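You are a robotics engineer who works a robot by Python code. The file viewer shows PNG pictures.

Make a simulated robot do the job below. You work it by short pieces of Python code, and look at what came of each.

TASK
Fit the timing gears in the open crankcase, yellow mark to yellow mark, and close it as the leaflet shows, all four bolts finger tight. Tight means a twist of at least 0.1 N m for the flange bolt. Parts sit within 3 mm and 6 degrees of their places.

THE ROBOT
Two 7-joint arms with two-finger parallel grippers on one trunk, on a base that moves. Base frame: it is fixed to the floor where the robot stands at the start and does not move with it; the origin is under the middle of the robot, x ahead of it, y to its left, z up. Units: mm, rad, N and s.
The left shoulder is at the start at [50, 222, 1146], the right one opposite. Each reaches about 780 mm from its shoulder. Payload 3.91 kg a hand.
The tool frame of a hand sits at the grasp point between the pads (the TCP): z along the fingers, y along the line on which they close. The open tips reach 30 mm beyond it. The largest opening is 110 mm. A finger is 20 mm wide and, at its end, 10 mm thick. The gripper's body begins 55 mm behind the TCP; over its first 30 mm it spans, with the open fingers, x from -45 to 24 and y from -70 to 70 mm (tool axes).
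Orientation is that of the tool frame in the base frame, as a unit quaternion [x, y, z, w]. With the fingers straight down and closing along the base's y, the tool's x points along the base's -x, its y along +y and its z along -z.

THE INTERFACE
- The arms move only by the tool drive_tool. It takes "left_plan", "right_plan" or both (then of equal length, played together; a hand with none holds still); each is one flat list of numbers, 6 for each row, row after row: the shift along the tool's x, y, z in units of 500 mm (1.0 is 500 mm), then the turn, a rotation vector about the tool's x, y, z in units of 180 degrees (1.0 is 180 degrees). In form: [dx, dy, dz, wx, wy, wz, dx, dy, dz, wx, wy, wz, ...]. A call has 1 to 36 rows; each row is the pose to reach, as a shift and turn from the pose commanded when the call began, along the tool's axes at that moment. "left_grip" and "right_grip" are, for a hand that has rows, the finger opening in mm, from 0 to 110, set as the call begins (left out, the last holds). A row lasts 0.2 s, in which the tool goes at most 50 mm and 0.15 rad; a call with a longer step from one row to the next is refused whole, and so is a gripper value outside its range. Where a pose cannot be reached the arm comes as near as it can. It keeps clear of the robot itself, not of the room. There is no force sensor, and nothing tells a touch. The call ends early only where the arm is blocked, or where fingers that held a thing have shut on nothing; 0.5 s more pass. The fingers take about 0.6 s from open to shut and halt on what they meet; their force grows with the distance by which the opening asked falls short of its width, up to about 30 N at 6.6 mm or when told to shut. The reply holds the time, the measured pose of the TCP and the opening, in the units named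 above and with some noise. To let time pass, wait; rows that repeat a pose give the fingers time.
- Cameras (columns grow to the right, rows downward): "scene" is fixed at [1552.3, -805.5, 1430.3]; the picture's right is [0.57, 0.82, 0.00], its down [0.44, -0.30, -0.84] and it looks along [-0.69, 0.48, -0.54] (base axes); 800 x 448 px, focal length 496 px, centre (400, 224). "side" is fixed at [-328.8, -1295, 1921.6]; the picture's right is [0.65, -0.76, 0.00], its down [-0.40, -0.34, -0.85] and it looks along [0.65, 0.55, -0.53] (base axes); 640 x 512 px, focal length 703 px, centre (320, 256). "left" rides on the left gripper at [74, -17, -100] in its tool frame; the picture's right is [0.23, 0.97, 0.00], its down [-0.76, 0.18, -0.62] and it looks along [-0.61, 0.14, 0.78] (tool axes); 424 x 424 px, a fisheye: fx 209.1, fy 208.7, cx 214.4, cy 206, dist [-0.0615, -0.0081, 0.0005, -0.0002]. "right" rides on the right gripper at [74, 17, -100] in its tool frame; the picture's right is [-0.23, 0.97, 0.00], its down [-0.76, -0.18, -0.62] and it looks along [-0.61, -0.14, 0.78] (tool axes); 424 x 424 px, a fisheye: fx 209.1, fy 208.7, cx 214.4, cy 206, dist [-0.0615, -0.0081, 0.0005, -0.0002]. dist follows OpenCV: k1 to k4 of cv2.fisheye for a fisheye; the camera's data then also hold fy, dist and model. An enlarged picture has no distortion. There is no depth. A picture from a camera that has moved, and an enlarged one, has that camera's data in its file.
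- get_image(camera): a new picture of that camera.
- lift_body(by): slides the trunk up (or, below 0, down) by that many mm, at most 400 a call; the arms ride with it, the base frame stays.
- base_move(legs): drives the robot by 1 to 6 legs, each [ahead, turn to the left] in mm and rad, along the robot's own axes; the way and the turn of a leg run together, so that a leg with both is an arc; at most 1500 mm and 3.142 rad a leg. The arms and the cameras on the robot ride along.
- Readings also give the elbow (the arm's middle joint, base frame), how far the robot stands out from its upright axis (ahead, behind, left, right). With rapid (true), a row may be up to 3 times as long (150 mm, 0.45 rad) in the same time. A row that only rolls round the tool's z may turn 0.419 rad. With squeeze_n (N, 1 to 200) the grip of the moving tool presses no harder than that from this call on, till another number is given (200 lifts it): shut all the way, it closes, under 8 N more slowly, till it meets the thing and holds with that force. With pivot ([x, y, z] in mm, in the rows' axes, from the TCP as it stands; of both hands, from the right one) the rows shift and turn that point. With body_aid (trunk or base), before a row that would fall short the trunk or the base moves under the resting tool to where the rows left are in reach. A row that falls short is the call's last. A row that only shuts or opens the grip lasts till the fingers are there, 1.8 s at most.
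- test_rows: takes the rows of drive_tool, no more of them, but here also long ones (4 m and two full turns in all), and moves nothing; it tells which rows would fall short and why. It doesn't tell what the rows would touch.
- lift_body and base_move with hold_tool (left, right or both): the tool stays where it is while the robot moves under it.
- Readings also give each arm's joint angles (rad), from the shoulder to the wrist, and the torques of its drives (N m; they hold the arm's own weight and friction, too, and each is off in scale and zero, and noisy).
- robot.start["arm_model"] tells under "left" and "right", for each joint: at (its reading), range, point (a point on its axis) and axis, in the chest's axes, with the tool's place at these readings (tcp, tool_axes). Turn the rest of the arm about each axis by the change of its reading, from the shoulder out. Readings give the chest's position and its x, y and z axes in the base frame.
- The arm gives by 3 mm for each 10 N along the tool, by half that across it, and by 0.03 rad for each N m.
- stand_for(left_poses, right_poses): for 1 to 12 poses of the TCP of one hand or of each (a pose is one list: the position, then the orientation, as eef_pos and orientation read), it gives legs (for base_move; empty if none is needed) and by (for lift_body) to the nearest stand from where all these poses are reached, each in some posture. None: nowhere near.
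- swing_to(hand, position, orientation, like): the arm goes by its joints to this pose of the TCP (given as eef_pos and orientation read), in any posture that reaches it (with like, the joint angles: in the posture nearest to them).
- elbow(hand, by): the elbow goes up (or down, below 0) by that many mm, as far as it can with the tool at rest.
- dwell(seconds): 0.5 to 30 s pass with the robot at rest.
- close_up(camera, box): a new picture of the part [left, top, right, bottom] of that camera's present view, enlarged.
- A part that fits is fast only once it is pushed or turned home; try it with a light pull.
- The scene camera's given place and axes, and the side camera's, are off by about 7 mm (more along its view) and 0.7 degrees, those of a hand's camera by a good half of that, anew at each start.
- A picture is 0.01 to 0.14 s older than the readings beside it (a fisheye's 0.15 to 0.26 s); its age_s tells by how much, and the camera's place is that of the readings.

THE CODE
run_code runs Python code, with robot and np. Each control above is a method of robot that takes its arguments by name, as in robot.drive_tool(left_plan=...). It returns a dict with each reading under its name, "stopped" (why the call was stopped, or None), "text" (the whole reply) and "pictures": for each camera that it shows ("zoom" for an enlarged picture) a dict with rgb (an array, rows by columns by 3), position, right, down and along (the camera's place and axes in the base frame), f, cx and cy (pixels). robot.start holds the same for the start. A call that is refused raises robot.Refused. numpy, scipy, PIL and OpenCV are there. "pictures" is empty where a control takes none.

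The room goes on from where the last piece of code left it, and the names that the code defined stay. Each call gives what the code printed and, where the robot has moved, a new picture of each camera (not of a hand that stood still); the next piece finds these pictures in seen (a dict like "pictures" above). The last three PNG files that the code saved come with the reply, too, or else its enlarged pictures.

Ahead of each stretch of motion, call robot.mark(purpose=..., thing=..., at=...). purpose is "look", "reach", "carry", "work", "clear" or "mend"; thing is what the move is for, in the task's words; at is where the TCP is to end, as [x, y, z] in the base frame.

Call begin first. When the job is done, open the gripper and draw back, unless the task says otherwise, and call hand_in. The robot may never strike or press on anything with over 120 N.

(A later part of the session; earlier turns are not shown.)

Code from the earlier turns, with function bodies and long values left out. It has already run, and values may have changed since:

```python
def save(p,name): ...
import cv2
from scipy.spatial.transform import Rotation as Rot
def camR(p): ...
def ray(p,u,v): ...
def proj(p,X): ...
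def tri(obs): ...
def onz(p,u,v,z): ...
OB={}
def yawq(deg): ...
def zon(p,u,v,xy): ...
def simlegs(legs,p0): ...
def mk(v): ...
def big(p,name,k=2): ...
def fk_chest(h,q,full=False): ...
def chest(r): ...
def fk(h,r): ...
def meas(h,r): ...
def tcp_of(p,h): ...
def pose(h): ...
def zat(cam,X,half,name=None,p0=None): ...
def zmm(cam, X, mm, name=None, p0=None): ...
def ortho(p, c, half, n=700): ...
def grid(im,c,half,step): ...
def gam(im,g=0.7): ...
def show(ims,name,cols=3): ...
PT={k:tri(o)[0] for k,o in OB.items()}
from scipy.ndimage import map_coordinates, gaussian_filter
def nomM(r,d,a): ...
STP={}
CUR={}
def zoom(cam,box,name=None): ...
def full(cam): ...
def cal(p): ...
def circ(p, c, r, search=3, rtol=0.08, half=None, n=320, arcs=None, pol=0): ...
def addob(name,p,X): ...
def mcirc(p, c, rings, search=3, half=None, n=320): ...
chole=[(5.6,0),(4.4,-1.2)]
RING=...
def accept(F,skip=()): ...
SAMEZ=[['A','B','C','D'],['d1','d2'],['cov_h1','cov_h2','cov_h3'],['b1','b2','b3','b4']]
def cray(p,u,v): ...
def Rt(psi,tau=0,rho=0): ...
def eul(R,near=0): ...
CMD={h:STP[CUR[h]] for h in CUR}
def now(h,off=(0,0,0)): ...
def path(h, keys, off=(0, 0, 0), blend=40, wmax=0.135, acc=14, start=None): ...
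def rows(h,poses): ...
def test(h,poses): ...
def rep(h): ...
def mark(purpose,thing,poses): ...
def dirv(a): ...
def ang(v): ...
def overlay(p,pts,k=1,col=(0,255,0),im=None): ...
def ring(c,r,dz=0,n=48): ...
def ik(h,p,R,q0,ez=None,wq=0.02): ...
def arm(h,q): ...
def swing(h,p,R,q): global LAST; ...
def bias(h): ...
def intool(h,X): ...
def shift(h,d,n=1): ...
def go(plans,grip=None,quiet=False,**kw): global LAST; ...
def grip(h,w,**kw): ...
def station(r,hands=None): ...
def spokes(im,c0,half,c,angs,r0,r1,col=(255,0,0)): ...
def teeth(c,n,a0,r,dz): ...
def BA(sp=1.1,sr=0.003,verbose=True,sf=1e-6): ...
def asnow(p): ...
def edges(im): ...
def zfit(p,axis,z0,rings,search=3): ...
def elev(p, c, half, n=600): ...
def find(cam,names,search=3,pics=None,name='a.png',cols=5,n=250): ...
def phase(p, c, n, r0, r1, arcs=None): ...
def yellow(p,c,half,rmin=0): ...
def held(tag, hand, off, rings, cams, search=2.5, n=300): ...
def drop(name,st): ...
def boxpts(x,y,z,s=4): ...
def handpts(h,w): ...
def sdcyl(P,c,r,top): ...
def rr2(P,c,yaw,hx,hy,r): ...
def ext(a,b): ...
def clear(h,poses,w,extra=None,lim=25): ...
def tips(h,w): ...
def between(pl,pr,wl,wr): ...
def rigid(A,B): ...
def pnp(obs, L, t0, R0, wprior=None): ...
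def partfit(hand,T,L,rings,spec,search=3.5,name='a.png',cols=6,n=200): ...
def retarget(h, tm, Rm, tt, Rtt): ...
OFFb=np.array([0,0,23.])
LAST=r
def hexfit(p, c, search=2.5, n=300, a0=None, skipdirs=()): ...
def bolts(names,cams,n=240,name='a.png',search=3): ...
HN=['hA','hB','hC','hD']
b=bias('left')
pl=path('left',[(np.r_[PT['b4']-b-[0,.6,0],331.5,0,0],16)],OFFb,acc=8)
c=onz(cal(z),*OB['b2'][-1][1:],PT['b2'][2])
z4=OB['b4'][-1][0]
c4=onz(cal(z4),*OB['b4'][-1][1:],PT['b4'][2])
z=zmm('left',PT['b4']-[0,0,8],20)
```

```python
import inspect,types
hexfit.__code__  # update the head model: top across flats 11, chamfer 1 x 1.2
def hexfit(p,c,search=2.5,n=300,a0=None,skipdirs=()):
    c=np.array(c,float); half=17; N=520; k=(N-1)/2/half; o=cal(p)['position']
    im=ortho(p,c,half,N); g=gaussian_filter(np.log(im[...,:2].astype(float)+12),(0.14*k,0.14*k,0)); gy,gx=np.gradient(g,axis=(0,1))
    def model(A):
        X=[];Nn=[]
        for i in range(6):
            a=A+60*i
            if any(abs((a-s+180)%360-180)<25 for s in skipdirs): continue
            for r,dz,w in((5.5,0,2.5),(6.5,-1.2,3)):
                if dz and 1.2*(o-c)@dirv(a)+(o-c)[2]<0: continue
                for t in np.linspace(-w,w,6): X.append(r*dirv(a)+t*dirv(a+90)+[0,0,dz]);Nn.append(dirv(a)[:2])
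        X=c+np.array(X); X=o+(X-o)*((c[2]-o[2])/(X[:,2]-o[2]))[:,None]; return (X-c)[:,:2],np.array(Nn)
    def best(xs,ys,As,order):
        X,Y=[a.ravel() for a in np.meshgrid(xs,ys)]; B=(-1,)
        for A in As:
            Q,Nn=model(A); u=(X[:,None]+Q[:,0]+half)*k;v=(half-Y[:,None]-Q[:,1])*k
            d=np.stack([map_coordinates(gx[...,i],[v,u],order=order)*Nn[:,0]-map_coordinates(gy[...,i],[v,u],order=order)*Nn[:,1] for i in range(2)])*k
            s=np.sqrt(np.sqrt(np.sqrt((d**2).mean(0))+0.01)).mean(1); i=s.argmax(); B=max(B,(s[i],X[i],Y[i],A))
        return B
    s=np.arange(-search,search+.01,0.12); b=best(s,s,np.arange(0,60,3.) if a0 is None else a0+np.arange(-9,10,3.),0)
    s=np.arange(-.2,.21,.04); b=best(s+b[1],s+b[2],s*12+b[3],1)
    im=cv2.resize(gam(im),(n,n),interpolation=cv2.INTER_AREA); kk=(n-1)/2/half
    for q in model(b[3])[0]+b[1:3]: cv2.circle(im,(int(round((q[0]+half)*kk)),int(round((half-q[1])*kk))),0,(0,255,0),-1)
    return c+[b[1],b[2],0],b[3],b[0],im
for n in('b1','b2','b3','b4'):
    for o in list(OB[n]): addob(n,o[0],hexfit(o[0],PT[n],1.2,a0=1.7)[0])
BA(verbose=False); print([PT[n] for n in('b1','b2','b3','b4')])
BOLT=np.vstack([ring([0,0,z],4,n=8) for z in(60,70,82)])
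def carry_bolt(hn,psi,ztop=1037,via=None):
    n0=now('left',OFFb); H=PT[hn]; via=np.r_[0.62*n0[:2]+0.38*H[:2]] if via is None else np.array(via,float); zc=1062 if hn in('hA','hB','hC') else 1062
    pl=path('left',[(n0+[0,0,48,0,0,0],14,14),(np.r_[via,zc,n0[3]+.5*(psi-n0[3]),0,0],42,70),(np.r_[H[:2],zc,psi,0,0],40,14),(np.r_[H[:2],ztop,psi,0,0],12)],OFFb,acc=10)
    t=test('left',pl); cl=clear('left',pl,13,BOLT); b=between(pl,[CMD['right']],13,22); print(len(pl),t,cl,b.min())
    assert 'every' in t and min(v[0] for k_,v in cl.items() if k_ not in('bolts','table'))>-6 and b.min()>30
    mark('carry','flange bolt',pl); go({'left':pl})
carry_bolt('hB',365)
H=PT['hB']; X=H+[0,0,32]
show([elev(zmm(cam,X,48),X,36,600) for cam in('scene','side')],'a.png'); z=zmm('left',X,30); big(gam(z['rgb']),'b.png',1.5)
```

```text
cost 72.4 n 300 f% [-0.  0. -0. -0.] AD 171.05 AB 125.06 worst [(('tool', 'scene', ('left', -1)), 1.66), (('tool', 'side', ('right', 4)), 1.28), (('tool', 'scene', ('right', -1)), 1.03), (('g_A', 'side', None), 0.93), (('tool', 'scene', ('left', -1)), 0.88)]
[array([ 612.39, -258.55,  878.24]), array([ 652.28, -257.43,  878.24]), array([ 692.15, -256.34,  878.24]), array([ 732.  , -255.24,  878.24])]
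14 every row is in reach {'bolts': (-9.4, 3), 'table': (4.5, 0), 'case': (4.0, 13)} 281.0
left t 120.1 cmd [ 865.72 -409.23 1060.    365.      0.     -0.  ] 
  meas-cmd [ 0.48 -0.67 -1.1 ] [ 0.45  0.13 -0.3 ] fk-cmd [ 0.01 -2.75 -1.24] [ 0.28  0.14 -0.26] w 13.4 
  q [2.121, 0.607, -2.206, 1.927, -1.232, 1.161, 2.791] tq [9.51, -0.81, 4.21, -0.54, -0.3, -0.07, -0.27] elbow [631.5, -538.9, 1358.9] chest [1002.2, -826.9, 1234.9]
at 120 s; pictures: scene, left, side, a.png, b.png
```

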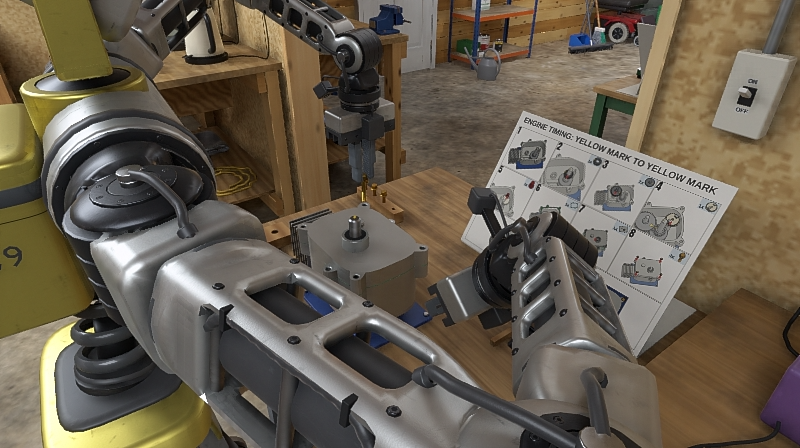

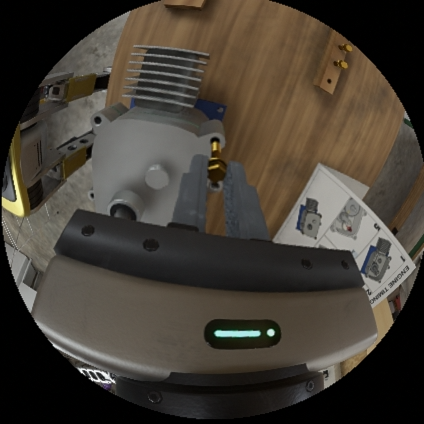

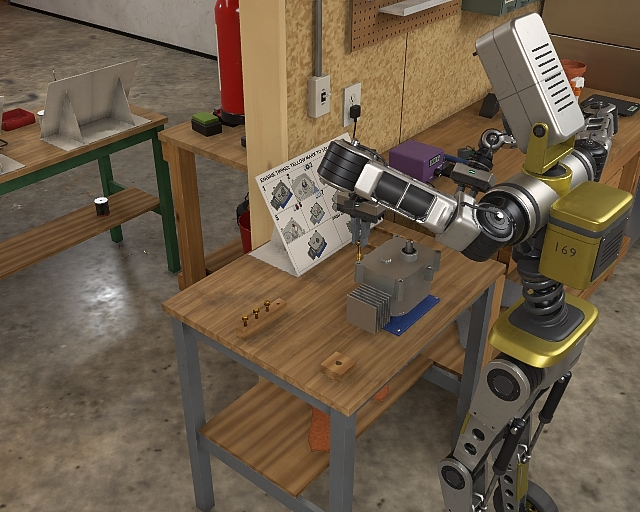

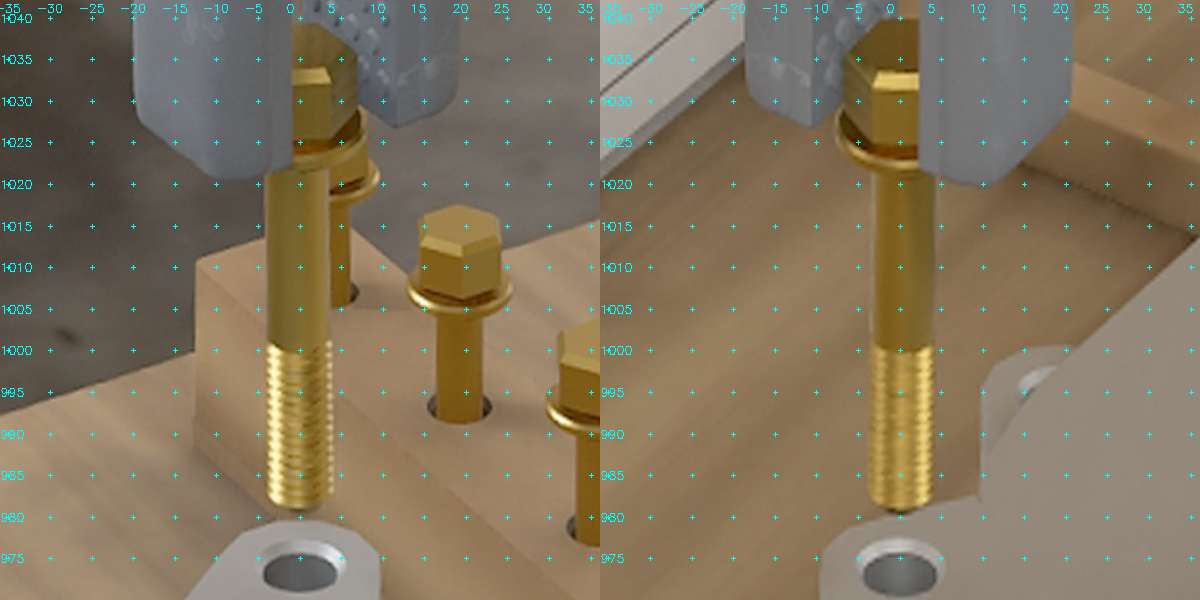

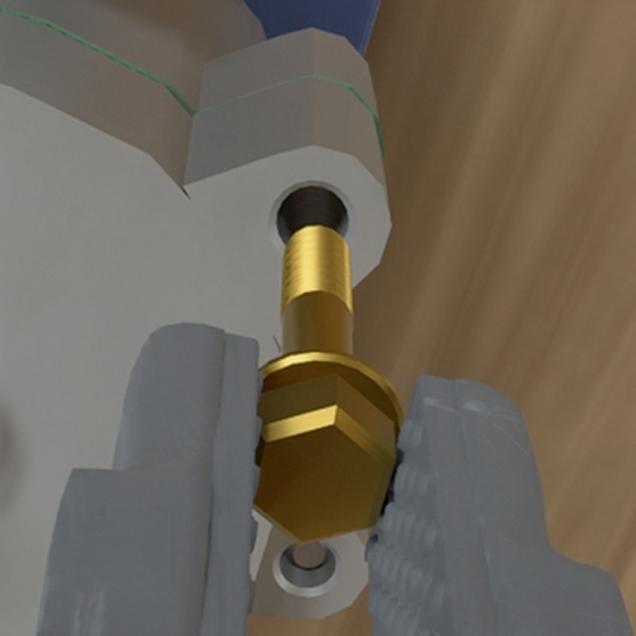

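```python
def headz(hn,z0,cams=('scene','side'),name='a.png',half=16,n=420):
    H=PT[hn]; X=np.r_[H[:2],z0-6]; show([elev(zmm(cam,X,half*1.35),X,half,n) for cam in cams],name)
def inhand(n=360,z=23.7):
    p,R=STP[CUR['left']]; X=p+R@[0,0,z]; zz=zmm('left',X,18); psi=eul(R)[0]
    c,a,s,o=hexfit(zz,X,3.5,n=n,skipdirs=(psi-90,)); return intool('left',c),(a-psi-90+30)%60-30,o
IH0=inhand(); print(IH0[:2])
n0=now('left',OFFb)
pl=path('left',[(n0+[-.2,.3,-39.5,0,0,0],6)],OFFb,acc=4); mark('carry','flange bolt',pl); go({'left':pl})
headz('hB',998); print(inhand()[:2])
```

```text
(array([-0.44,  0.26, 23.7 ]), np.float64(0.22006748751461913))
left t 122.1 cmd [ 865.52 -408.93 1020.5   365.      0.     -0.  ] 
  meas-cmd [ 2.38 -1.67 -0.6 ] [ 0.45  0.13 -0.3 ] fk-cmd [ 1.2  -3.39 -1.23] [ 0.26  0.08 -0.41] w 13.4 
  q [2.054, 0.576, -2.262, 1.925, -1.302, 1.068, 2.822] tq [9.51, -1.5, 4.55, -1.01, -0.29, -0.02, -0.14] elbow [641.9, -527.0, 1341.7] chest [1002.1, -826.8, 1234.7]
(array([-0.4 ,  0.27, 23.7 ]), np.float64(-0.1399325124853803))
at 122 s; pictures: scene, left, side, a.png
```

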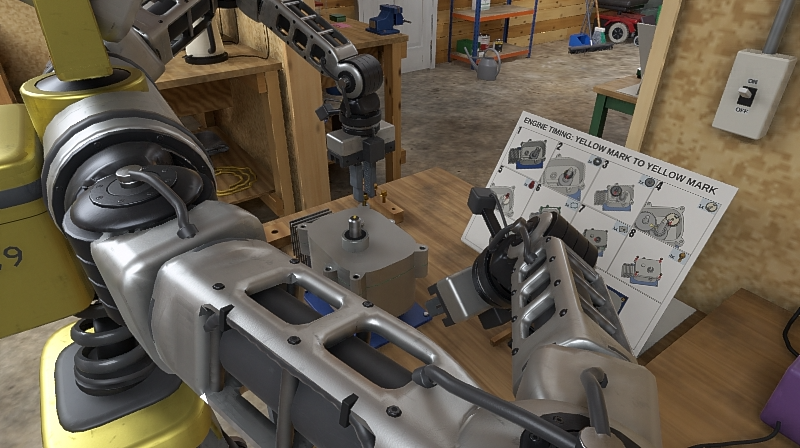

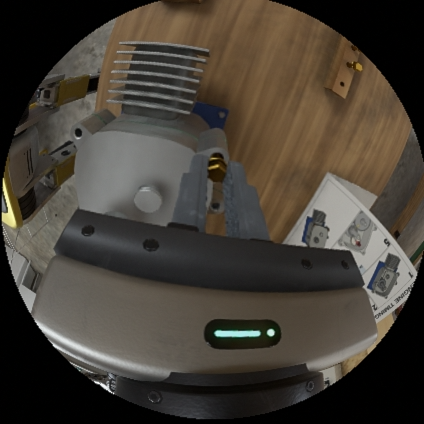

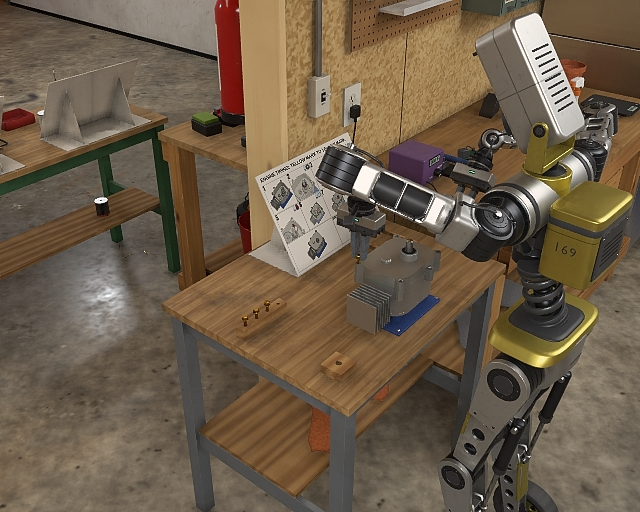

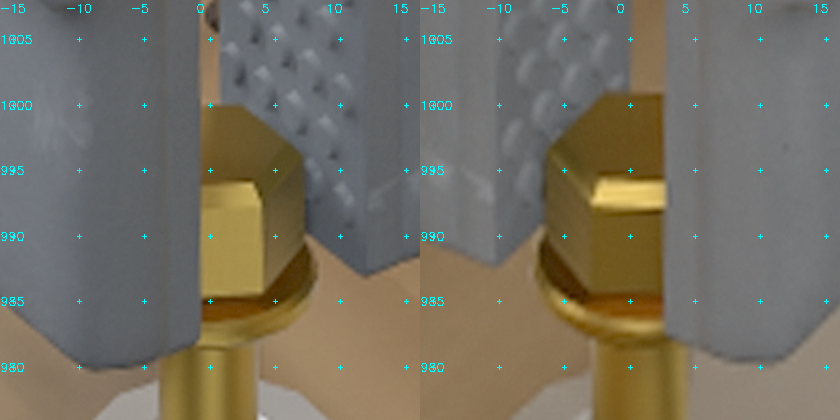

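```python
def flange(hn,z0,cams=('scene','side'),search=3,name=None):
    # head-top height from the near rim of the flange and the shank, by the fixed cameras
    H=PT[hn]; out=[];ims=[]
    for cam in cams:
        X=np.r_[H[:2],z0]; z=zmm(cam,X,20); c,a,s,o=hexfit(z,X,search); out.append((z,c,a,s)); ims.append(o)
    if name: show(ims,name)
    return tri([(cal(z),*proj(cal(z),c)) for z,c,a,s in out]),[round(o[2],1) for o in out]
go({'left':shift('left',[-.4,.6,-4],2)})
headz('hB',998); print(inhand()[:2])
```

```text
left t 122.7 cmd [ 865.12 -408.33 1016.5   365.      0.     -0.  ] 
  meas-cmd [ 1.68 -1.27 -1.3 ] [ 0.45  0.13 -0.3 ] fk-cmd [ 0.51 -3.14 -1.11] [ 0.31  0.12 -0.29] w 13.4 
  q [2.046, 0.576, -2.267, 1.922, -1.311, 1.061, 2.824] tq [9.65, -1.29, 3.71, -0.02, -0.21, -0.09, -0.23] elbow [642.2, -525.0, 1340.4] chest [1002.2, -826.8, 1234.7]
(array([-0.36,  0.27, 23.7 ]), np.float64(0.3400674875146166))
at 123 s; pictures: scene, left, side, a.png
```

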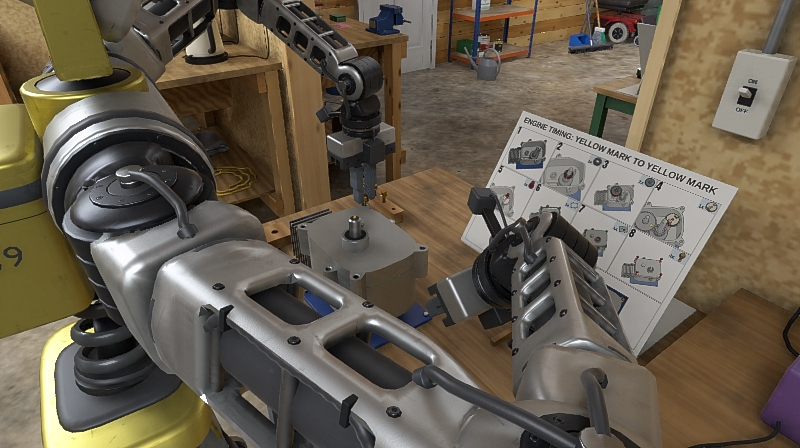

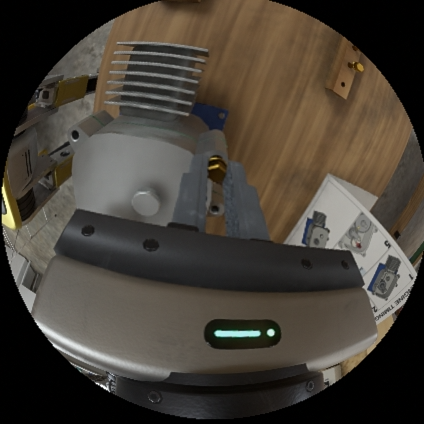

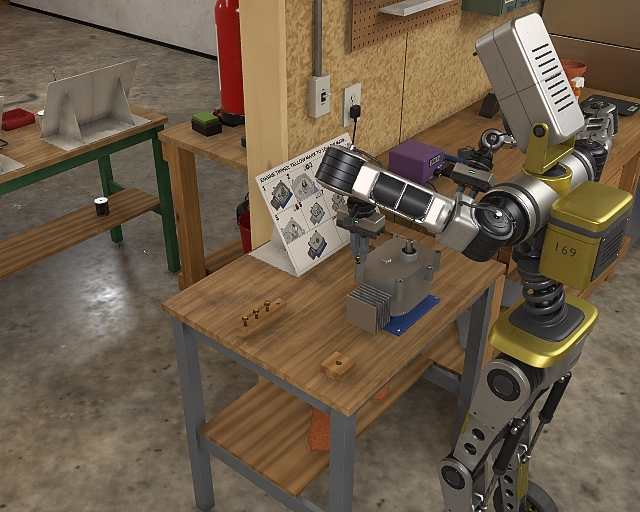

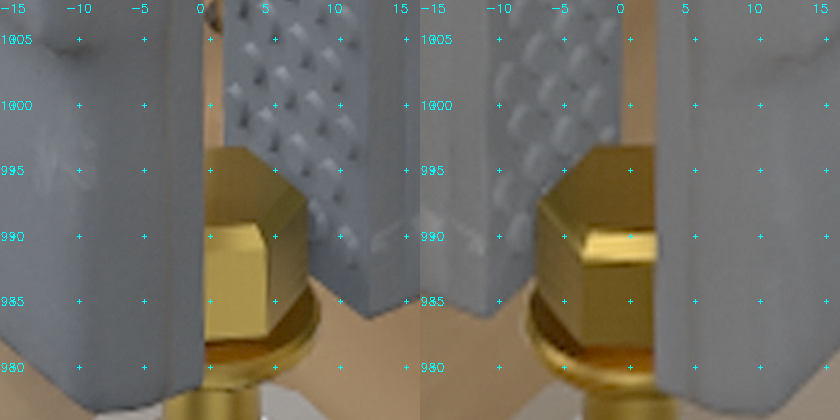

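```python
go({'left':shift('left',[0,0,-4.5],2)})
headz('hB',995); print(inhand()[:2])
```

```text
left t 123.4 cmd [ 865.12 -408.33 1012.    365.      0.     -0.  ] 
  meas-cmd [ 1.88 -0.07  0.9 ] [ 0.45  0.25 -0.3 ] fk-cmd [ 0.77 -2.29  0.37] [ 0.32  0.16 -0.19] w 13.4 
  q [2.037, 0.571, -2.269, 1.915, -1.316, 1.056, 2.826] tq [8.46, -1.29, 3.64, 0.43, 0.07, -0.14, -0.28] elbow [641.0, -525.4, 1338.5] chest [1002.1, -827.2, 1234.9]
(array([-0.37,  0.31, 23.7 ]), np.float64(0.3405385525270148))
at 123 s; pictures: scene, left, side, a.png
```

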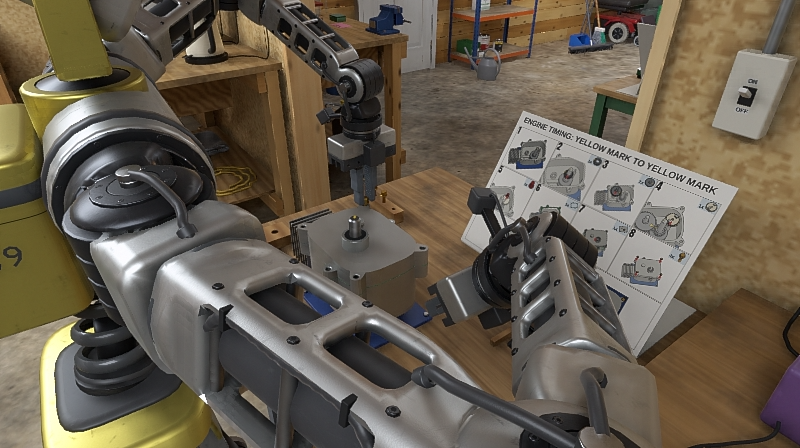

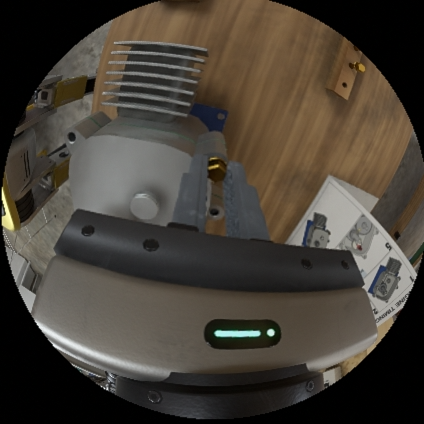

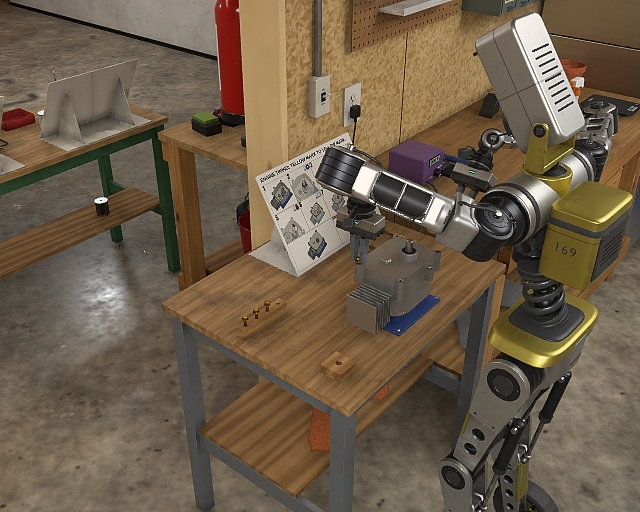

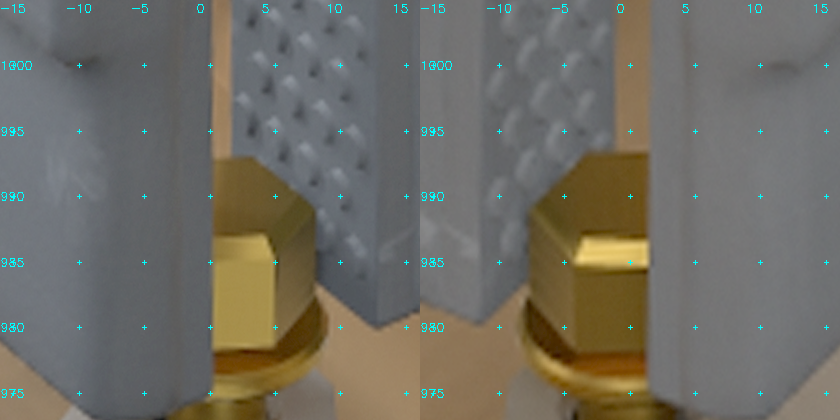

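```python
def roll(h,deg,dz=0,step=0.41,dxy=(0,0)):
    p,R=CMD[h]; a=abs(np.radians(deg)); n=1
    while True:
        w=np.minimum(1,np.minimum(np.arange(n)+.6,n-np.arange(n)-.4)/1.3)
        if a*w.max()/w.sum()<=step: break
        n+=1
    s=np.cumsum(w)/w.sum()
    return [(p+np.array([dxy[0],dxy[1],dz])*t,R@Rot.from_euler('z',deg*t,degrees=True).as_matrix()) for t in s]
pl=roll('left',300,-1.2); print(len(pl),test('left',pl))
mark('work','flange bolt',pl)
try: go({'left':pl})
except robot.Refused as e: print('refused',e)
headz('hB',995); ih=inhand(); print(ih[:2]); show([ih[2]],'b.png')
```

```text
14 left hand would fall short: row 9, 10, 11, 12, 13, 14 (row 9: joint 3, 7 at its end (1 is at the shoulder); short by 2.0 mm and 2.531 rad; another posture of the arm reaches the last pose; with body_aid the robot looks for a place from which the rows are in reach)
left t 126.6 cmd [ 865.12 -408.33 1010.8    65.      0.     -0.  ] 
  meas-cmd [1.48 1.13 0.5 ] [ 0.54 -0.2  -0.16] fk-cmd [ 0.15 -2.72 -0.46] [ 0.43 -0.28 -0.23] w 13.4 
  q [1.829, 0.686, -2.005, 1.922, -1.475, 1.246, -2.372] tq [8.43, -0.47, 3.02, 0.88, 0.06, 0.49, -0.27] elbow [613.4, -528.3, 1289.5] chest [1002.4, -826.7, 1234.7]
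(array([-0.54,  0.32, 23.71]), np.float64(1.1628783467679114))
at 127 s; pictures: scene, left, side, a.png, b.png
```

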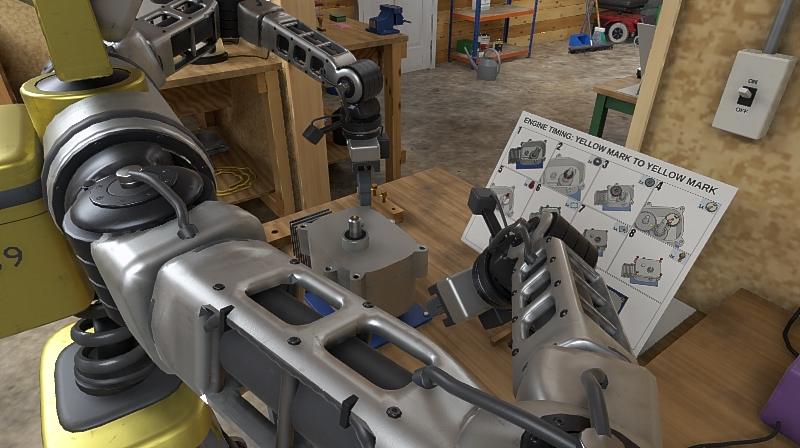

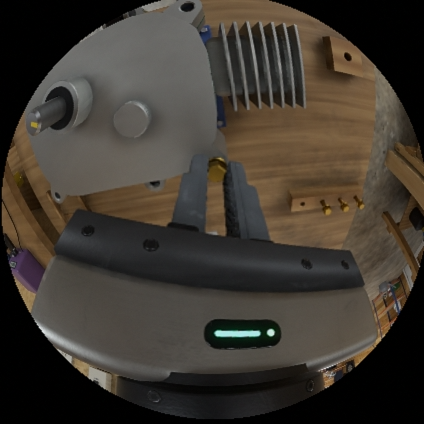

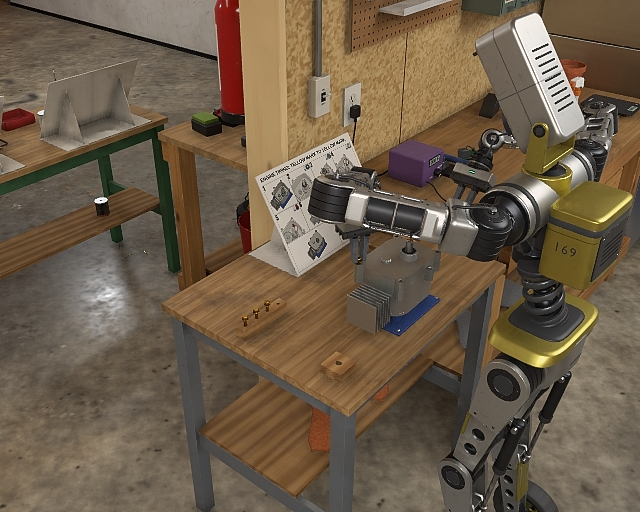

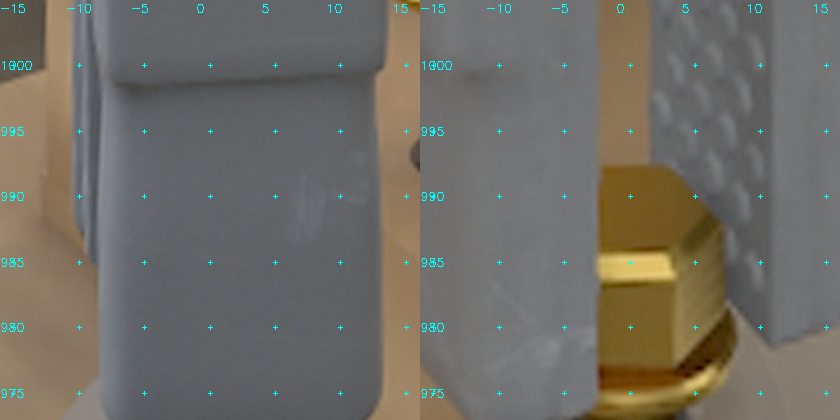

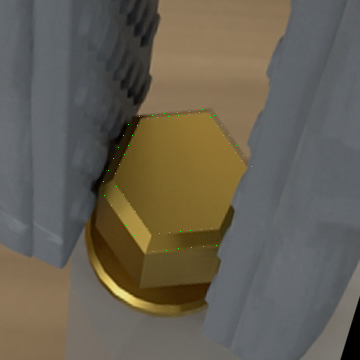

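```python
def rows(h,poses):
    p0,R0=CMD[h]; out=[]; last=np.zeros(3)
    for p,R in poses:
        v=Rot.from_matrix(R0.T@R).as_rotvec(); a=np.linalg.norm(v)
        if a>1e-6:
            alt=v*(a-2*np.pi)/a
            if np.linalg.norm(alt-last)<np.linalg.norm(v-last): v=alt
        last=v; out+=[float(x) for x in np.r_[R0.T@(p-p0)/500,v/np.pi]]
    return out
def brief(tag):
    r=LAST; p,R=meas('left',r); c,C=CMD['left']; print(tag,'t',r['t'],'w',r['left_gripper_width'],'q7',r['left_joint angles'][6],'tq',r['left_joint torques'],'d',p-c,'dyaw %.2f'%np.degrees(Rot.from_matrix(R@C.T).as_rotvec()[2]))
def rewind(deg=300,dz=0,dxy=(0,0)):
    go({'left':[CMD['left']]+roll('left',-deg,dz,dxy=dxy)},{'left':22},quiet=True); brief('back')
def stroke(deg=300,close=True,extra=0):
    go({'left':([CMD['left']] if close else [])+roll('left',deg,-1.25*deg/360-extra)},{'left':0} if close else None,quiet=True); brief('turn')
print(test('left',roll('left',-300)))
rewind(300,1.0)
ih=inhand(); print(ih[:2]); show([ih[2]],'b.png'); headz('hB',995); print(flange('hB',989,name='c.png'))
```

```text
every row is in reach
back t 130.2 w 21.7 q7 2.834 tq [9.17, -0.86, 4.11, -0.19, -0.1, -0.02, -0.19] d [ 0.88 -0.57 -0.5 ] dyaw 0.16
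(array([-1.91,  0.49, 23.71]), np.float64(5.401321413494429))
((array([ 865.81, -408.71,  988.79]), [0.02, 0.02]), [np.float64(37.4), np.float64(38.5)])
at 130 s; pictures: scene, left, side, b.png, a.png, c.png
```

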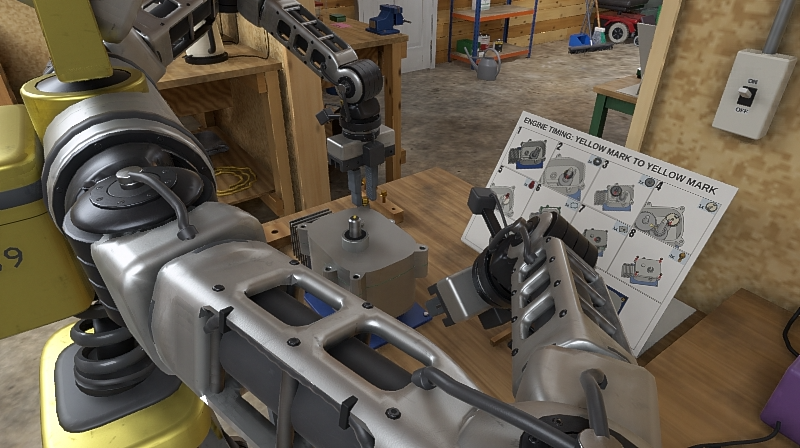

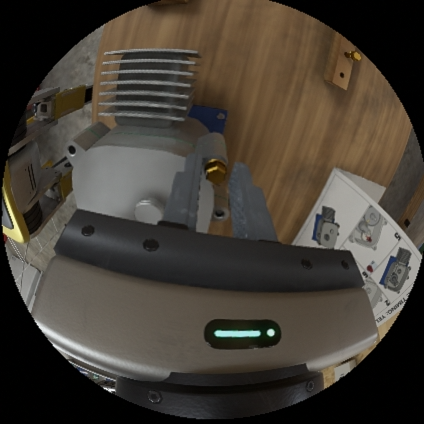

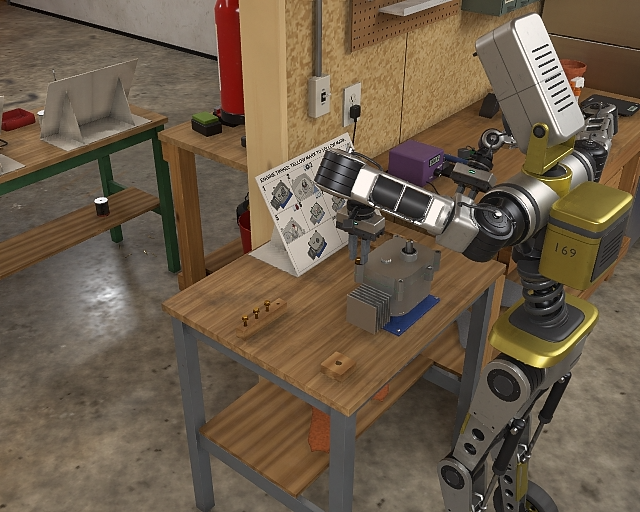

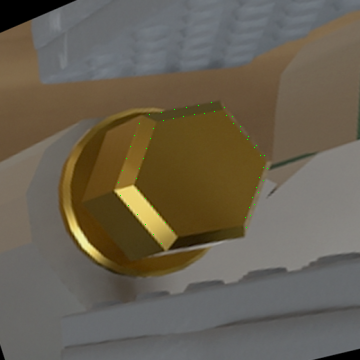

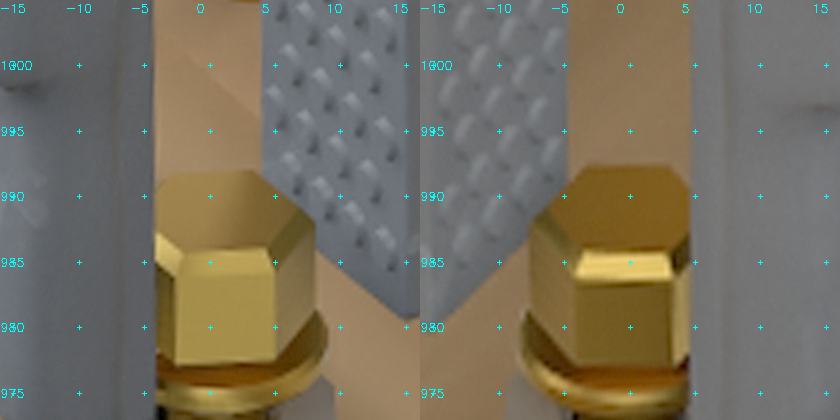

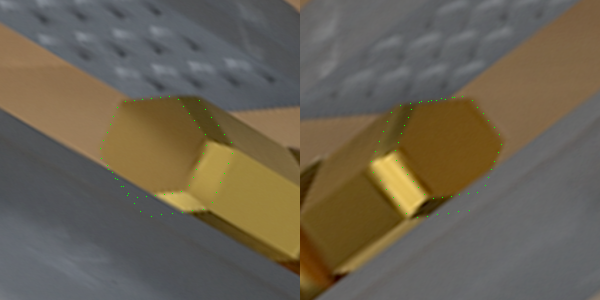

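```python
def stroke(deg=300,close=True,extra=0,pre=(0,0,0)):
    p,R=CMD['left']; first=[(p+np.array(pre,float),R)] if close else []
    go({'left':first+[(a+np.array(pre,float),b) for a,b in roll('left',deg,-1.25*deg/360-extra)]},{'left':0} if close else None,quiet=True); brief('turn')
zt=988.8; ims=[]; pre=(0.6,0.3,0.4)
for i in range(4):
    stroke(300,pre=pre); ih=inhand(240); ims.append(ih[2]); print('  held',ih[:2]); zt-=1.05; pre=(0,0,0)
    if LAST['stopped'] or LAST['left_gripper_width']>14.0 or abs(ih[1])>8: print('resistance'); break
    rewind(300); ih=inhand(240); ims.append(ih[2]); f=flange('hB',zt); print('  open',ih[:2],f)
    if abs(ih[1])>14 or abs(ih[0][1])>1.5 or abs(ih[0][0])>3: print('off'); break
show(ims,'b.png',4); headz('hB',990)
```

```text
turn t 133.8 w 13.4 q7 -2.368 tq [10.18, -0.31, 4.61, 1.33, -0.14, -0.13, -0.22] d [ 0.18 -2.27 -1.16] dyaw -0.07
  held (array([-1.79,  0.28, 23.71]), np.float64(-0.3733295493140645))
back t 137.6 w 21.5 q7 2.84 tq [10.2, -0.28, 4.53, 0.04, -0.19, -0.01, -0.17] d [ 0.08 -1.57 -0.96] dyaw 0.04
  open (array([-0.65,  0.77, 23.7 ]), np.float64(0.4764862705893407)) ((array([ 865.91, -408.64,  987.74]), [0.07, 0.07]), [np.float64(34.6), np.float64(38.5)])
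turn t 141.3 w 13.8 q7 -2.374 tq [9.43, -1.15, 4.73, 1.01, -0.2, -0.02, -0.36] d [ 0.08 -0.97 -1.02] dyaw -0.32
  held (array([-0.62,  0.23, 23.7 ]), np.float64(0.8412976185821037))
back t 145.0 w 21.6 q7 2.843 tq [9.63, -0.69, 4.39, -0.45, -0.16, 0.12, -0.24] d [ 0.38 -0.67  0.28] dyaw 0.16
  open (array([-0.98, -0.51, 23.69]), np.float64(1.32151954974006)) ((array([ 865.94, -408.72,  986.71]), [0.09, 0.09]), [np.float64(38.4), np.float64(38.5)])
turn t 148.6 w 13.7 q7 -2.367 tq [9.92, -1.0, 4.32, 0.7, -0.32, -0.11, -0.23] d [ 0.78 -1.27 -0.58] dyaw -0.07
  held (array([-1.15,  0.34, 23.71]), np.float64(1.065850695687658))
back t 152.0 w 21.7 q7 2.845 tq [10.08, -1.22, 3.78, 0.28, -0.27, 0.05, -0.3] d [-0.02 -2.57 -1.08] dyaw 0.16
  open (array([-1.72,  0.63, 23.71]), np.float64(1.8016225789890896)) ((array([ 865.89, -408.64,  985.62]), [0.06, 0.06]), [np.float64(37.6), np.float64(38.5)])
turn t 155.7 w 12.3 q7 -2.358 tq [8.85, -1.4, 4.92, 1.73, 0.01, -0.33, -0.48] d [-0.12 -1.77 -2.03] dyaw 0.50
  held (array([-1.29,  0.3 , 23.71]), np.float64(-24.945068948010373))
resistance
at 156 s; pictures: scene, left, side, b.png, a.png
```

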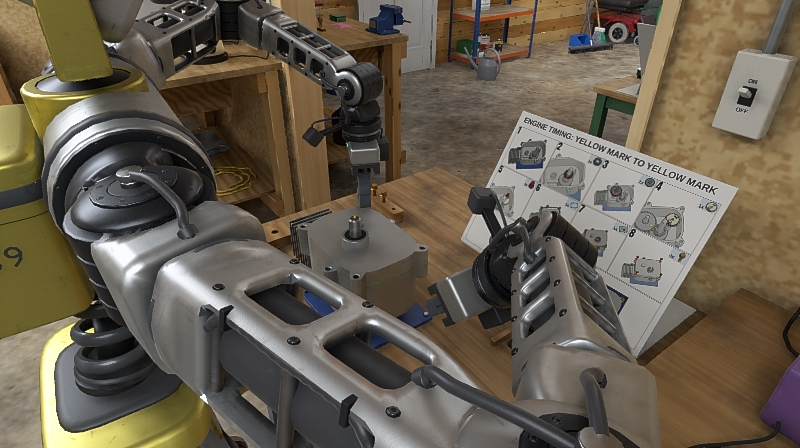

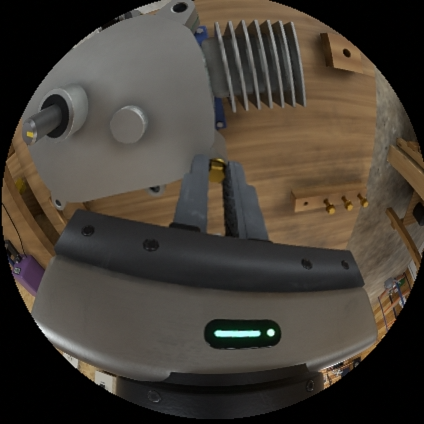

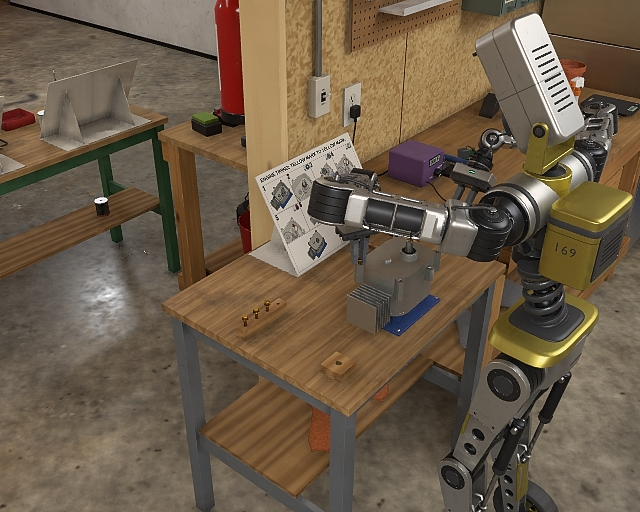

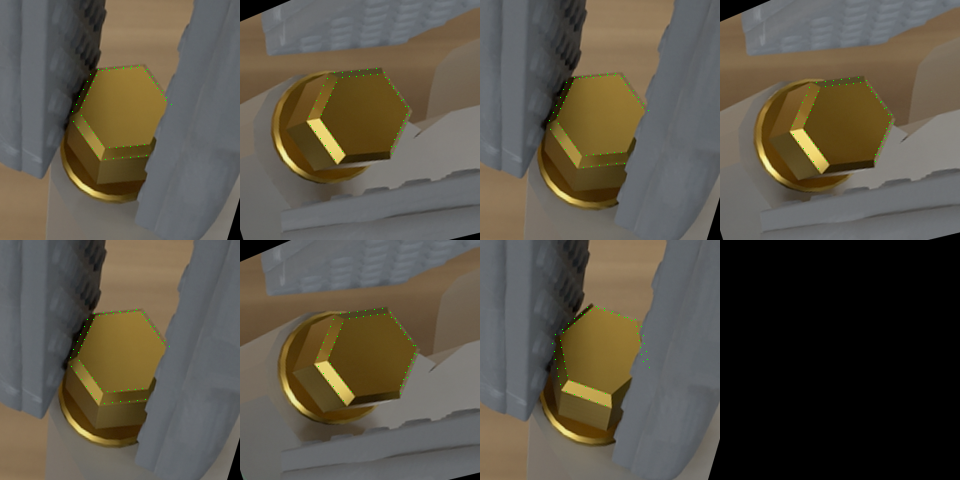

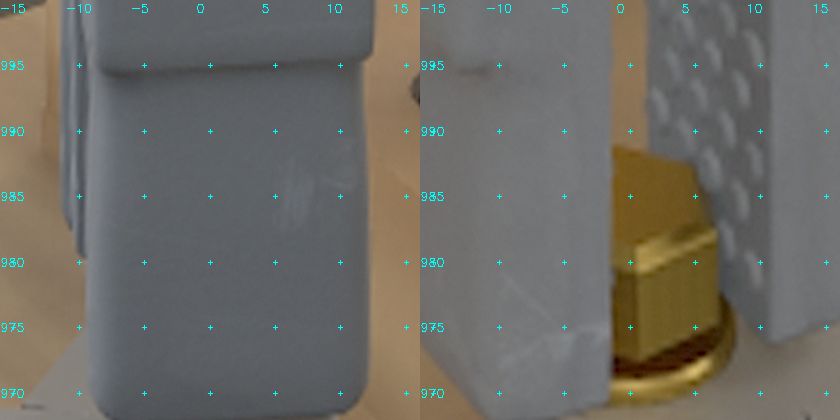

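```python
def fetch(bn,psi,via=None):
    n0=now('left',OFFb); B=PT[bn]; via=0.35*n0[:2]+0.65*B[:2] if via is None else np.array(via,float)
    zc=1050 if n0[0]>950 else 1015
    kl=[(np.r_[n0[:2],zc,n0[3]+6,0,0],22,18),(np.r_[via,zc-10,n0[3]+.65*(psi-n0[3]),0,0],42,80),(np.r_[B+[0,0,24],psi,0,0],26)]
    pl=path('left',kl,OFFb,acc=10); t=test('left',pl); cl=clear('left',pl,24); print(len(pl),t,cl)
    assert 'every' in t and all(v[0]>8 or v[1]==0 for v in cl.values())
    robot.mark(purpose='clear',thing='flange bolt',at=[float(v) for v in CMD['left'][0]+[0,0,30]]); grip('left',24,quiet=True); brief('open'); print(inhand()[:2])
    mark('reach','flange bolt',pl); go({'left':pl})
fetch('b3',211.5)
print(flange('hB',985,name='c.png')); headz('hB',984,name='b.png',half=13,n=500)
bolts(['b1','b2','b3'],['left'],search=4); BA(verbose=False); print(bias('left'),eul(STP[CUR['left']][1],211))
```

```text
22 every row is in reach {'case': (9.0, 0), 'bolts': (16.2, 21)}
open t 156.2 w 24.2 q7 -2.365 tq [9.91, -1.16, 4.49, 0.23, -0.24, 0.09, -0.27] d [ 1.88 -1.97 -1.53] dyaw -0.16
(array([-1.67,  1.2 , 23.71]), np.float64(-21.876932962225055))
left t 160.9 cmd [ 692.15 -256.34  925.24  211.5     0.     -0.  ] 
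  meas-cmd [0.15 0.54 0.26] [0.   0.   0.08] fk-cmd [-0.36  0.82 -0.33] [ 0.12  0.02 -0.07] w 24.2 
  q [1.587, 0.639, -2.101, 1.0, -1.26, 1.145, -0.7] tq [12.82, -0.34, 3.28, -0.87, -0.15, -0.06, -0.17] elbow [627.7, -514.8, 1227.7] chest [1002.2, -824.8, 1233.9]
((array([ 865.95, -408.73,  984.81]), [0.08, 0.08]), [np.float64(13.4), np.float64(14.0)])
b1 left [ 611.79 -258.63  878.24] [-0.6  -0.08] 3.7 0.74
b2 left [ 655.96 -260.79  878.24] [ 3.68 -3.36] 13.1 0.52
b3 left [ 690.91 -254.54  878.24] [-1.24  1.8 ] 2.8 0.92
cost 161.3 n 303 f% [-0.  0. -0. -0.] AD 171.06 AB 125.07 worst [(('b2', 'left', ('left', 62)), 5.28), (('tool', 'scene', ('left', -1)), 1.68), (('tool', 'side', ('right', 4)), 1.28), (('b3', 'left', ('left', 62)), 1.23), (('tool', 'scene', ('right', -1)), 1.04)]
[ 0.43 -0.04  0.57] [211.21   0.1   -0.07]
at 161 s; pictures: scene, left, side, c.png, b.png, a.png
```

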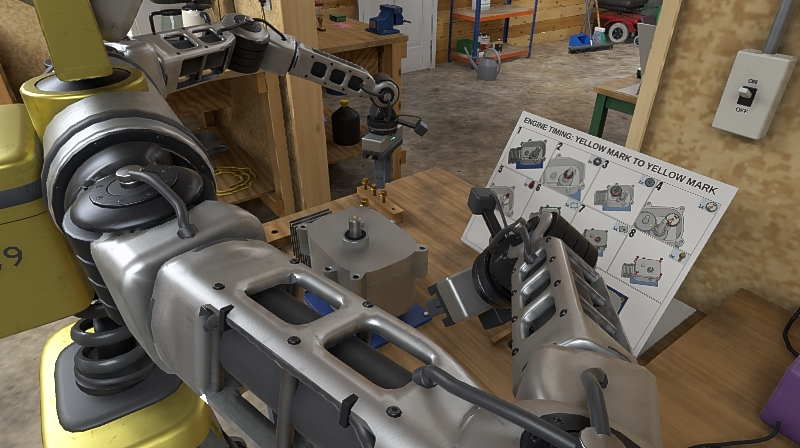

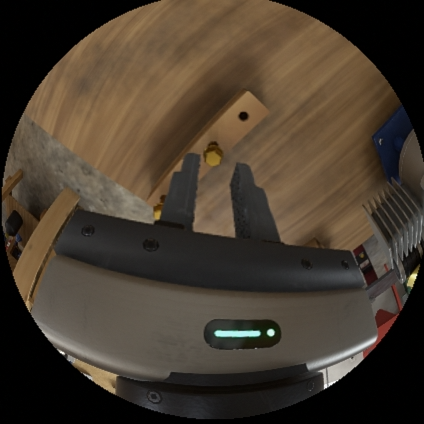

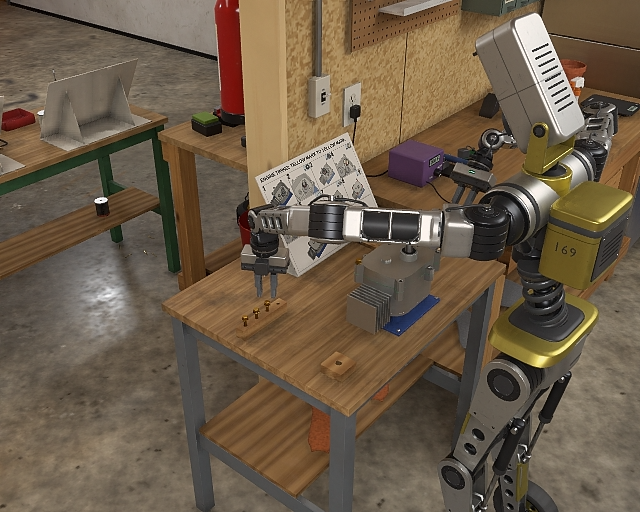

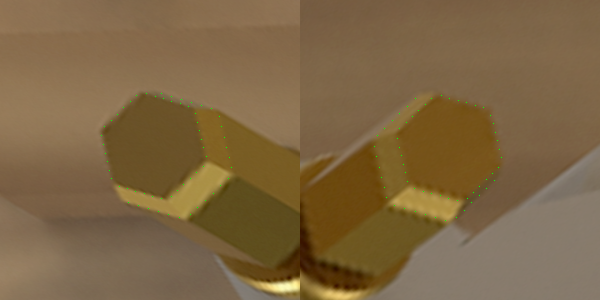

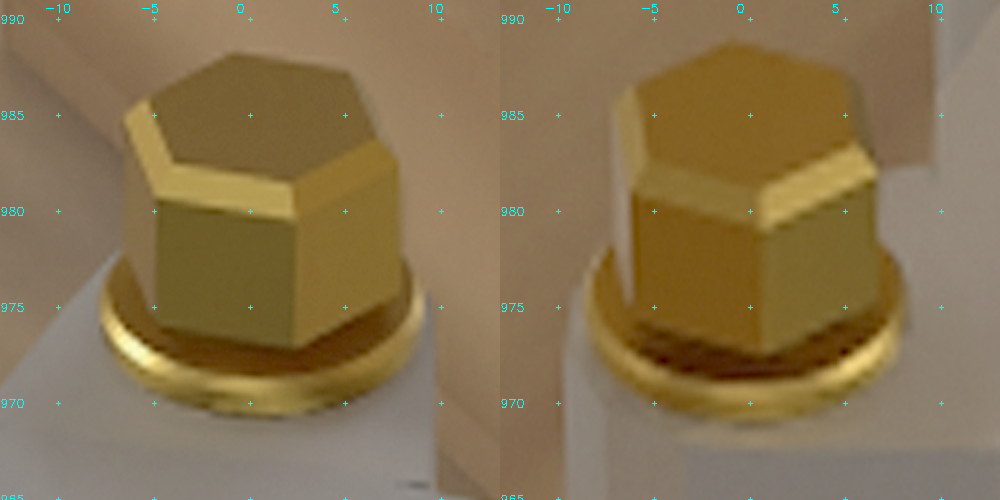

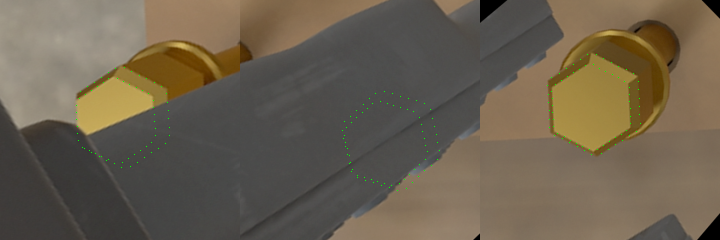

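```python
drop('b2',CUR['left']); drop('b1',CUR['left']); BA(verbose=False); b=bias('left'); print(b)
def onto(bn,psi,comp=(0,.8,0)):
    b=bias('left'); pl=path('left',[(np.r_[PT[bn]-b-np.array(comp)+[0,0,.5],psi,0,0],12)],OFFb,acc=8); mark('reach','flange bolt',pl); go({'left':pl})
    ih=inhand(); print(ih[:2]); show([ih[2]],'a.png')
    X=PT[bn]-[0,0,5]; show([elev(zmm(cam,X,28),X,22,500) for cam in('scene','side')],'b.png')
onto('b3',211.5)
```

```text
cost 73.9 n 301 f% [-0.  0. -0. -0.] AD 171.08 AB 125.08 worst [(('tool', 'scene', ('left', -1)), 1.74), (('tool', 'side', ('right', 4)), 1.28), (('tool', 'scene', ('right', -1)), 1.05), (('g_A', 'side', None), 0.93), (('tool', 'scene', ('left', -1)), 0.9)]
[ 1.25 -0.99  0.34]
left t 162.0 cmd [ 690.76 -256.    901.34  211.5     0.     -0.  ] 
  meas-cmd [-0.66  1.1   0.26] [ 0.    0.   -0.07] fk-cmd [0.49 1.18 0.06] [ 0.26 -0.01 -0.07] w 24.2 
  q [1.529, 0.616, -2.094, 0.949, -1.26, 1.108, -0.721] tq [12.94, 0.42, 3.49, -0.5, -0.2, -0.07, -0.22] elbow [635.1, -510.3, 1216.8] chest [1002.3, -824.8, 1233.9]
(array([ 1.71,  0.23, 23.7 ]), np.float64(-0.4745048804285261))
at 162 s; pictures: scene, left, side, a.png, b.png
```

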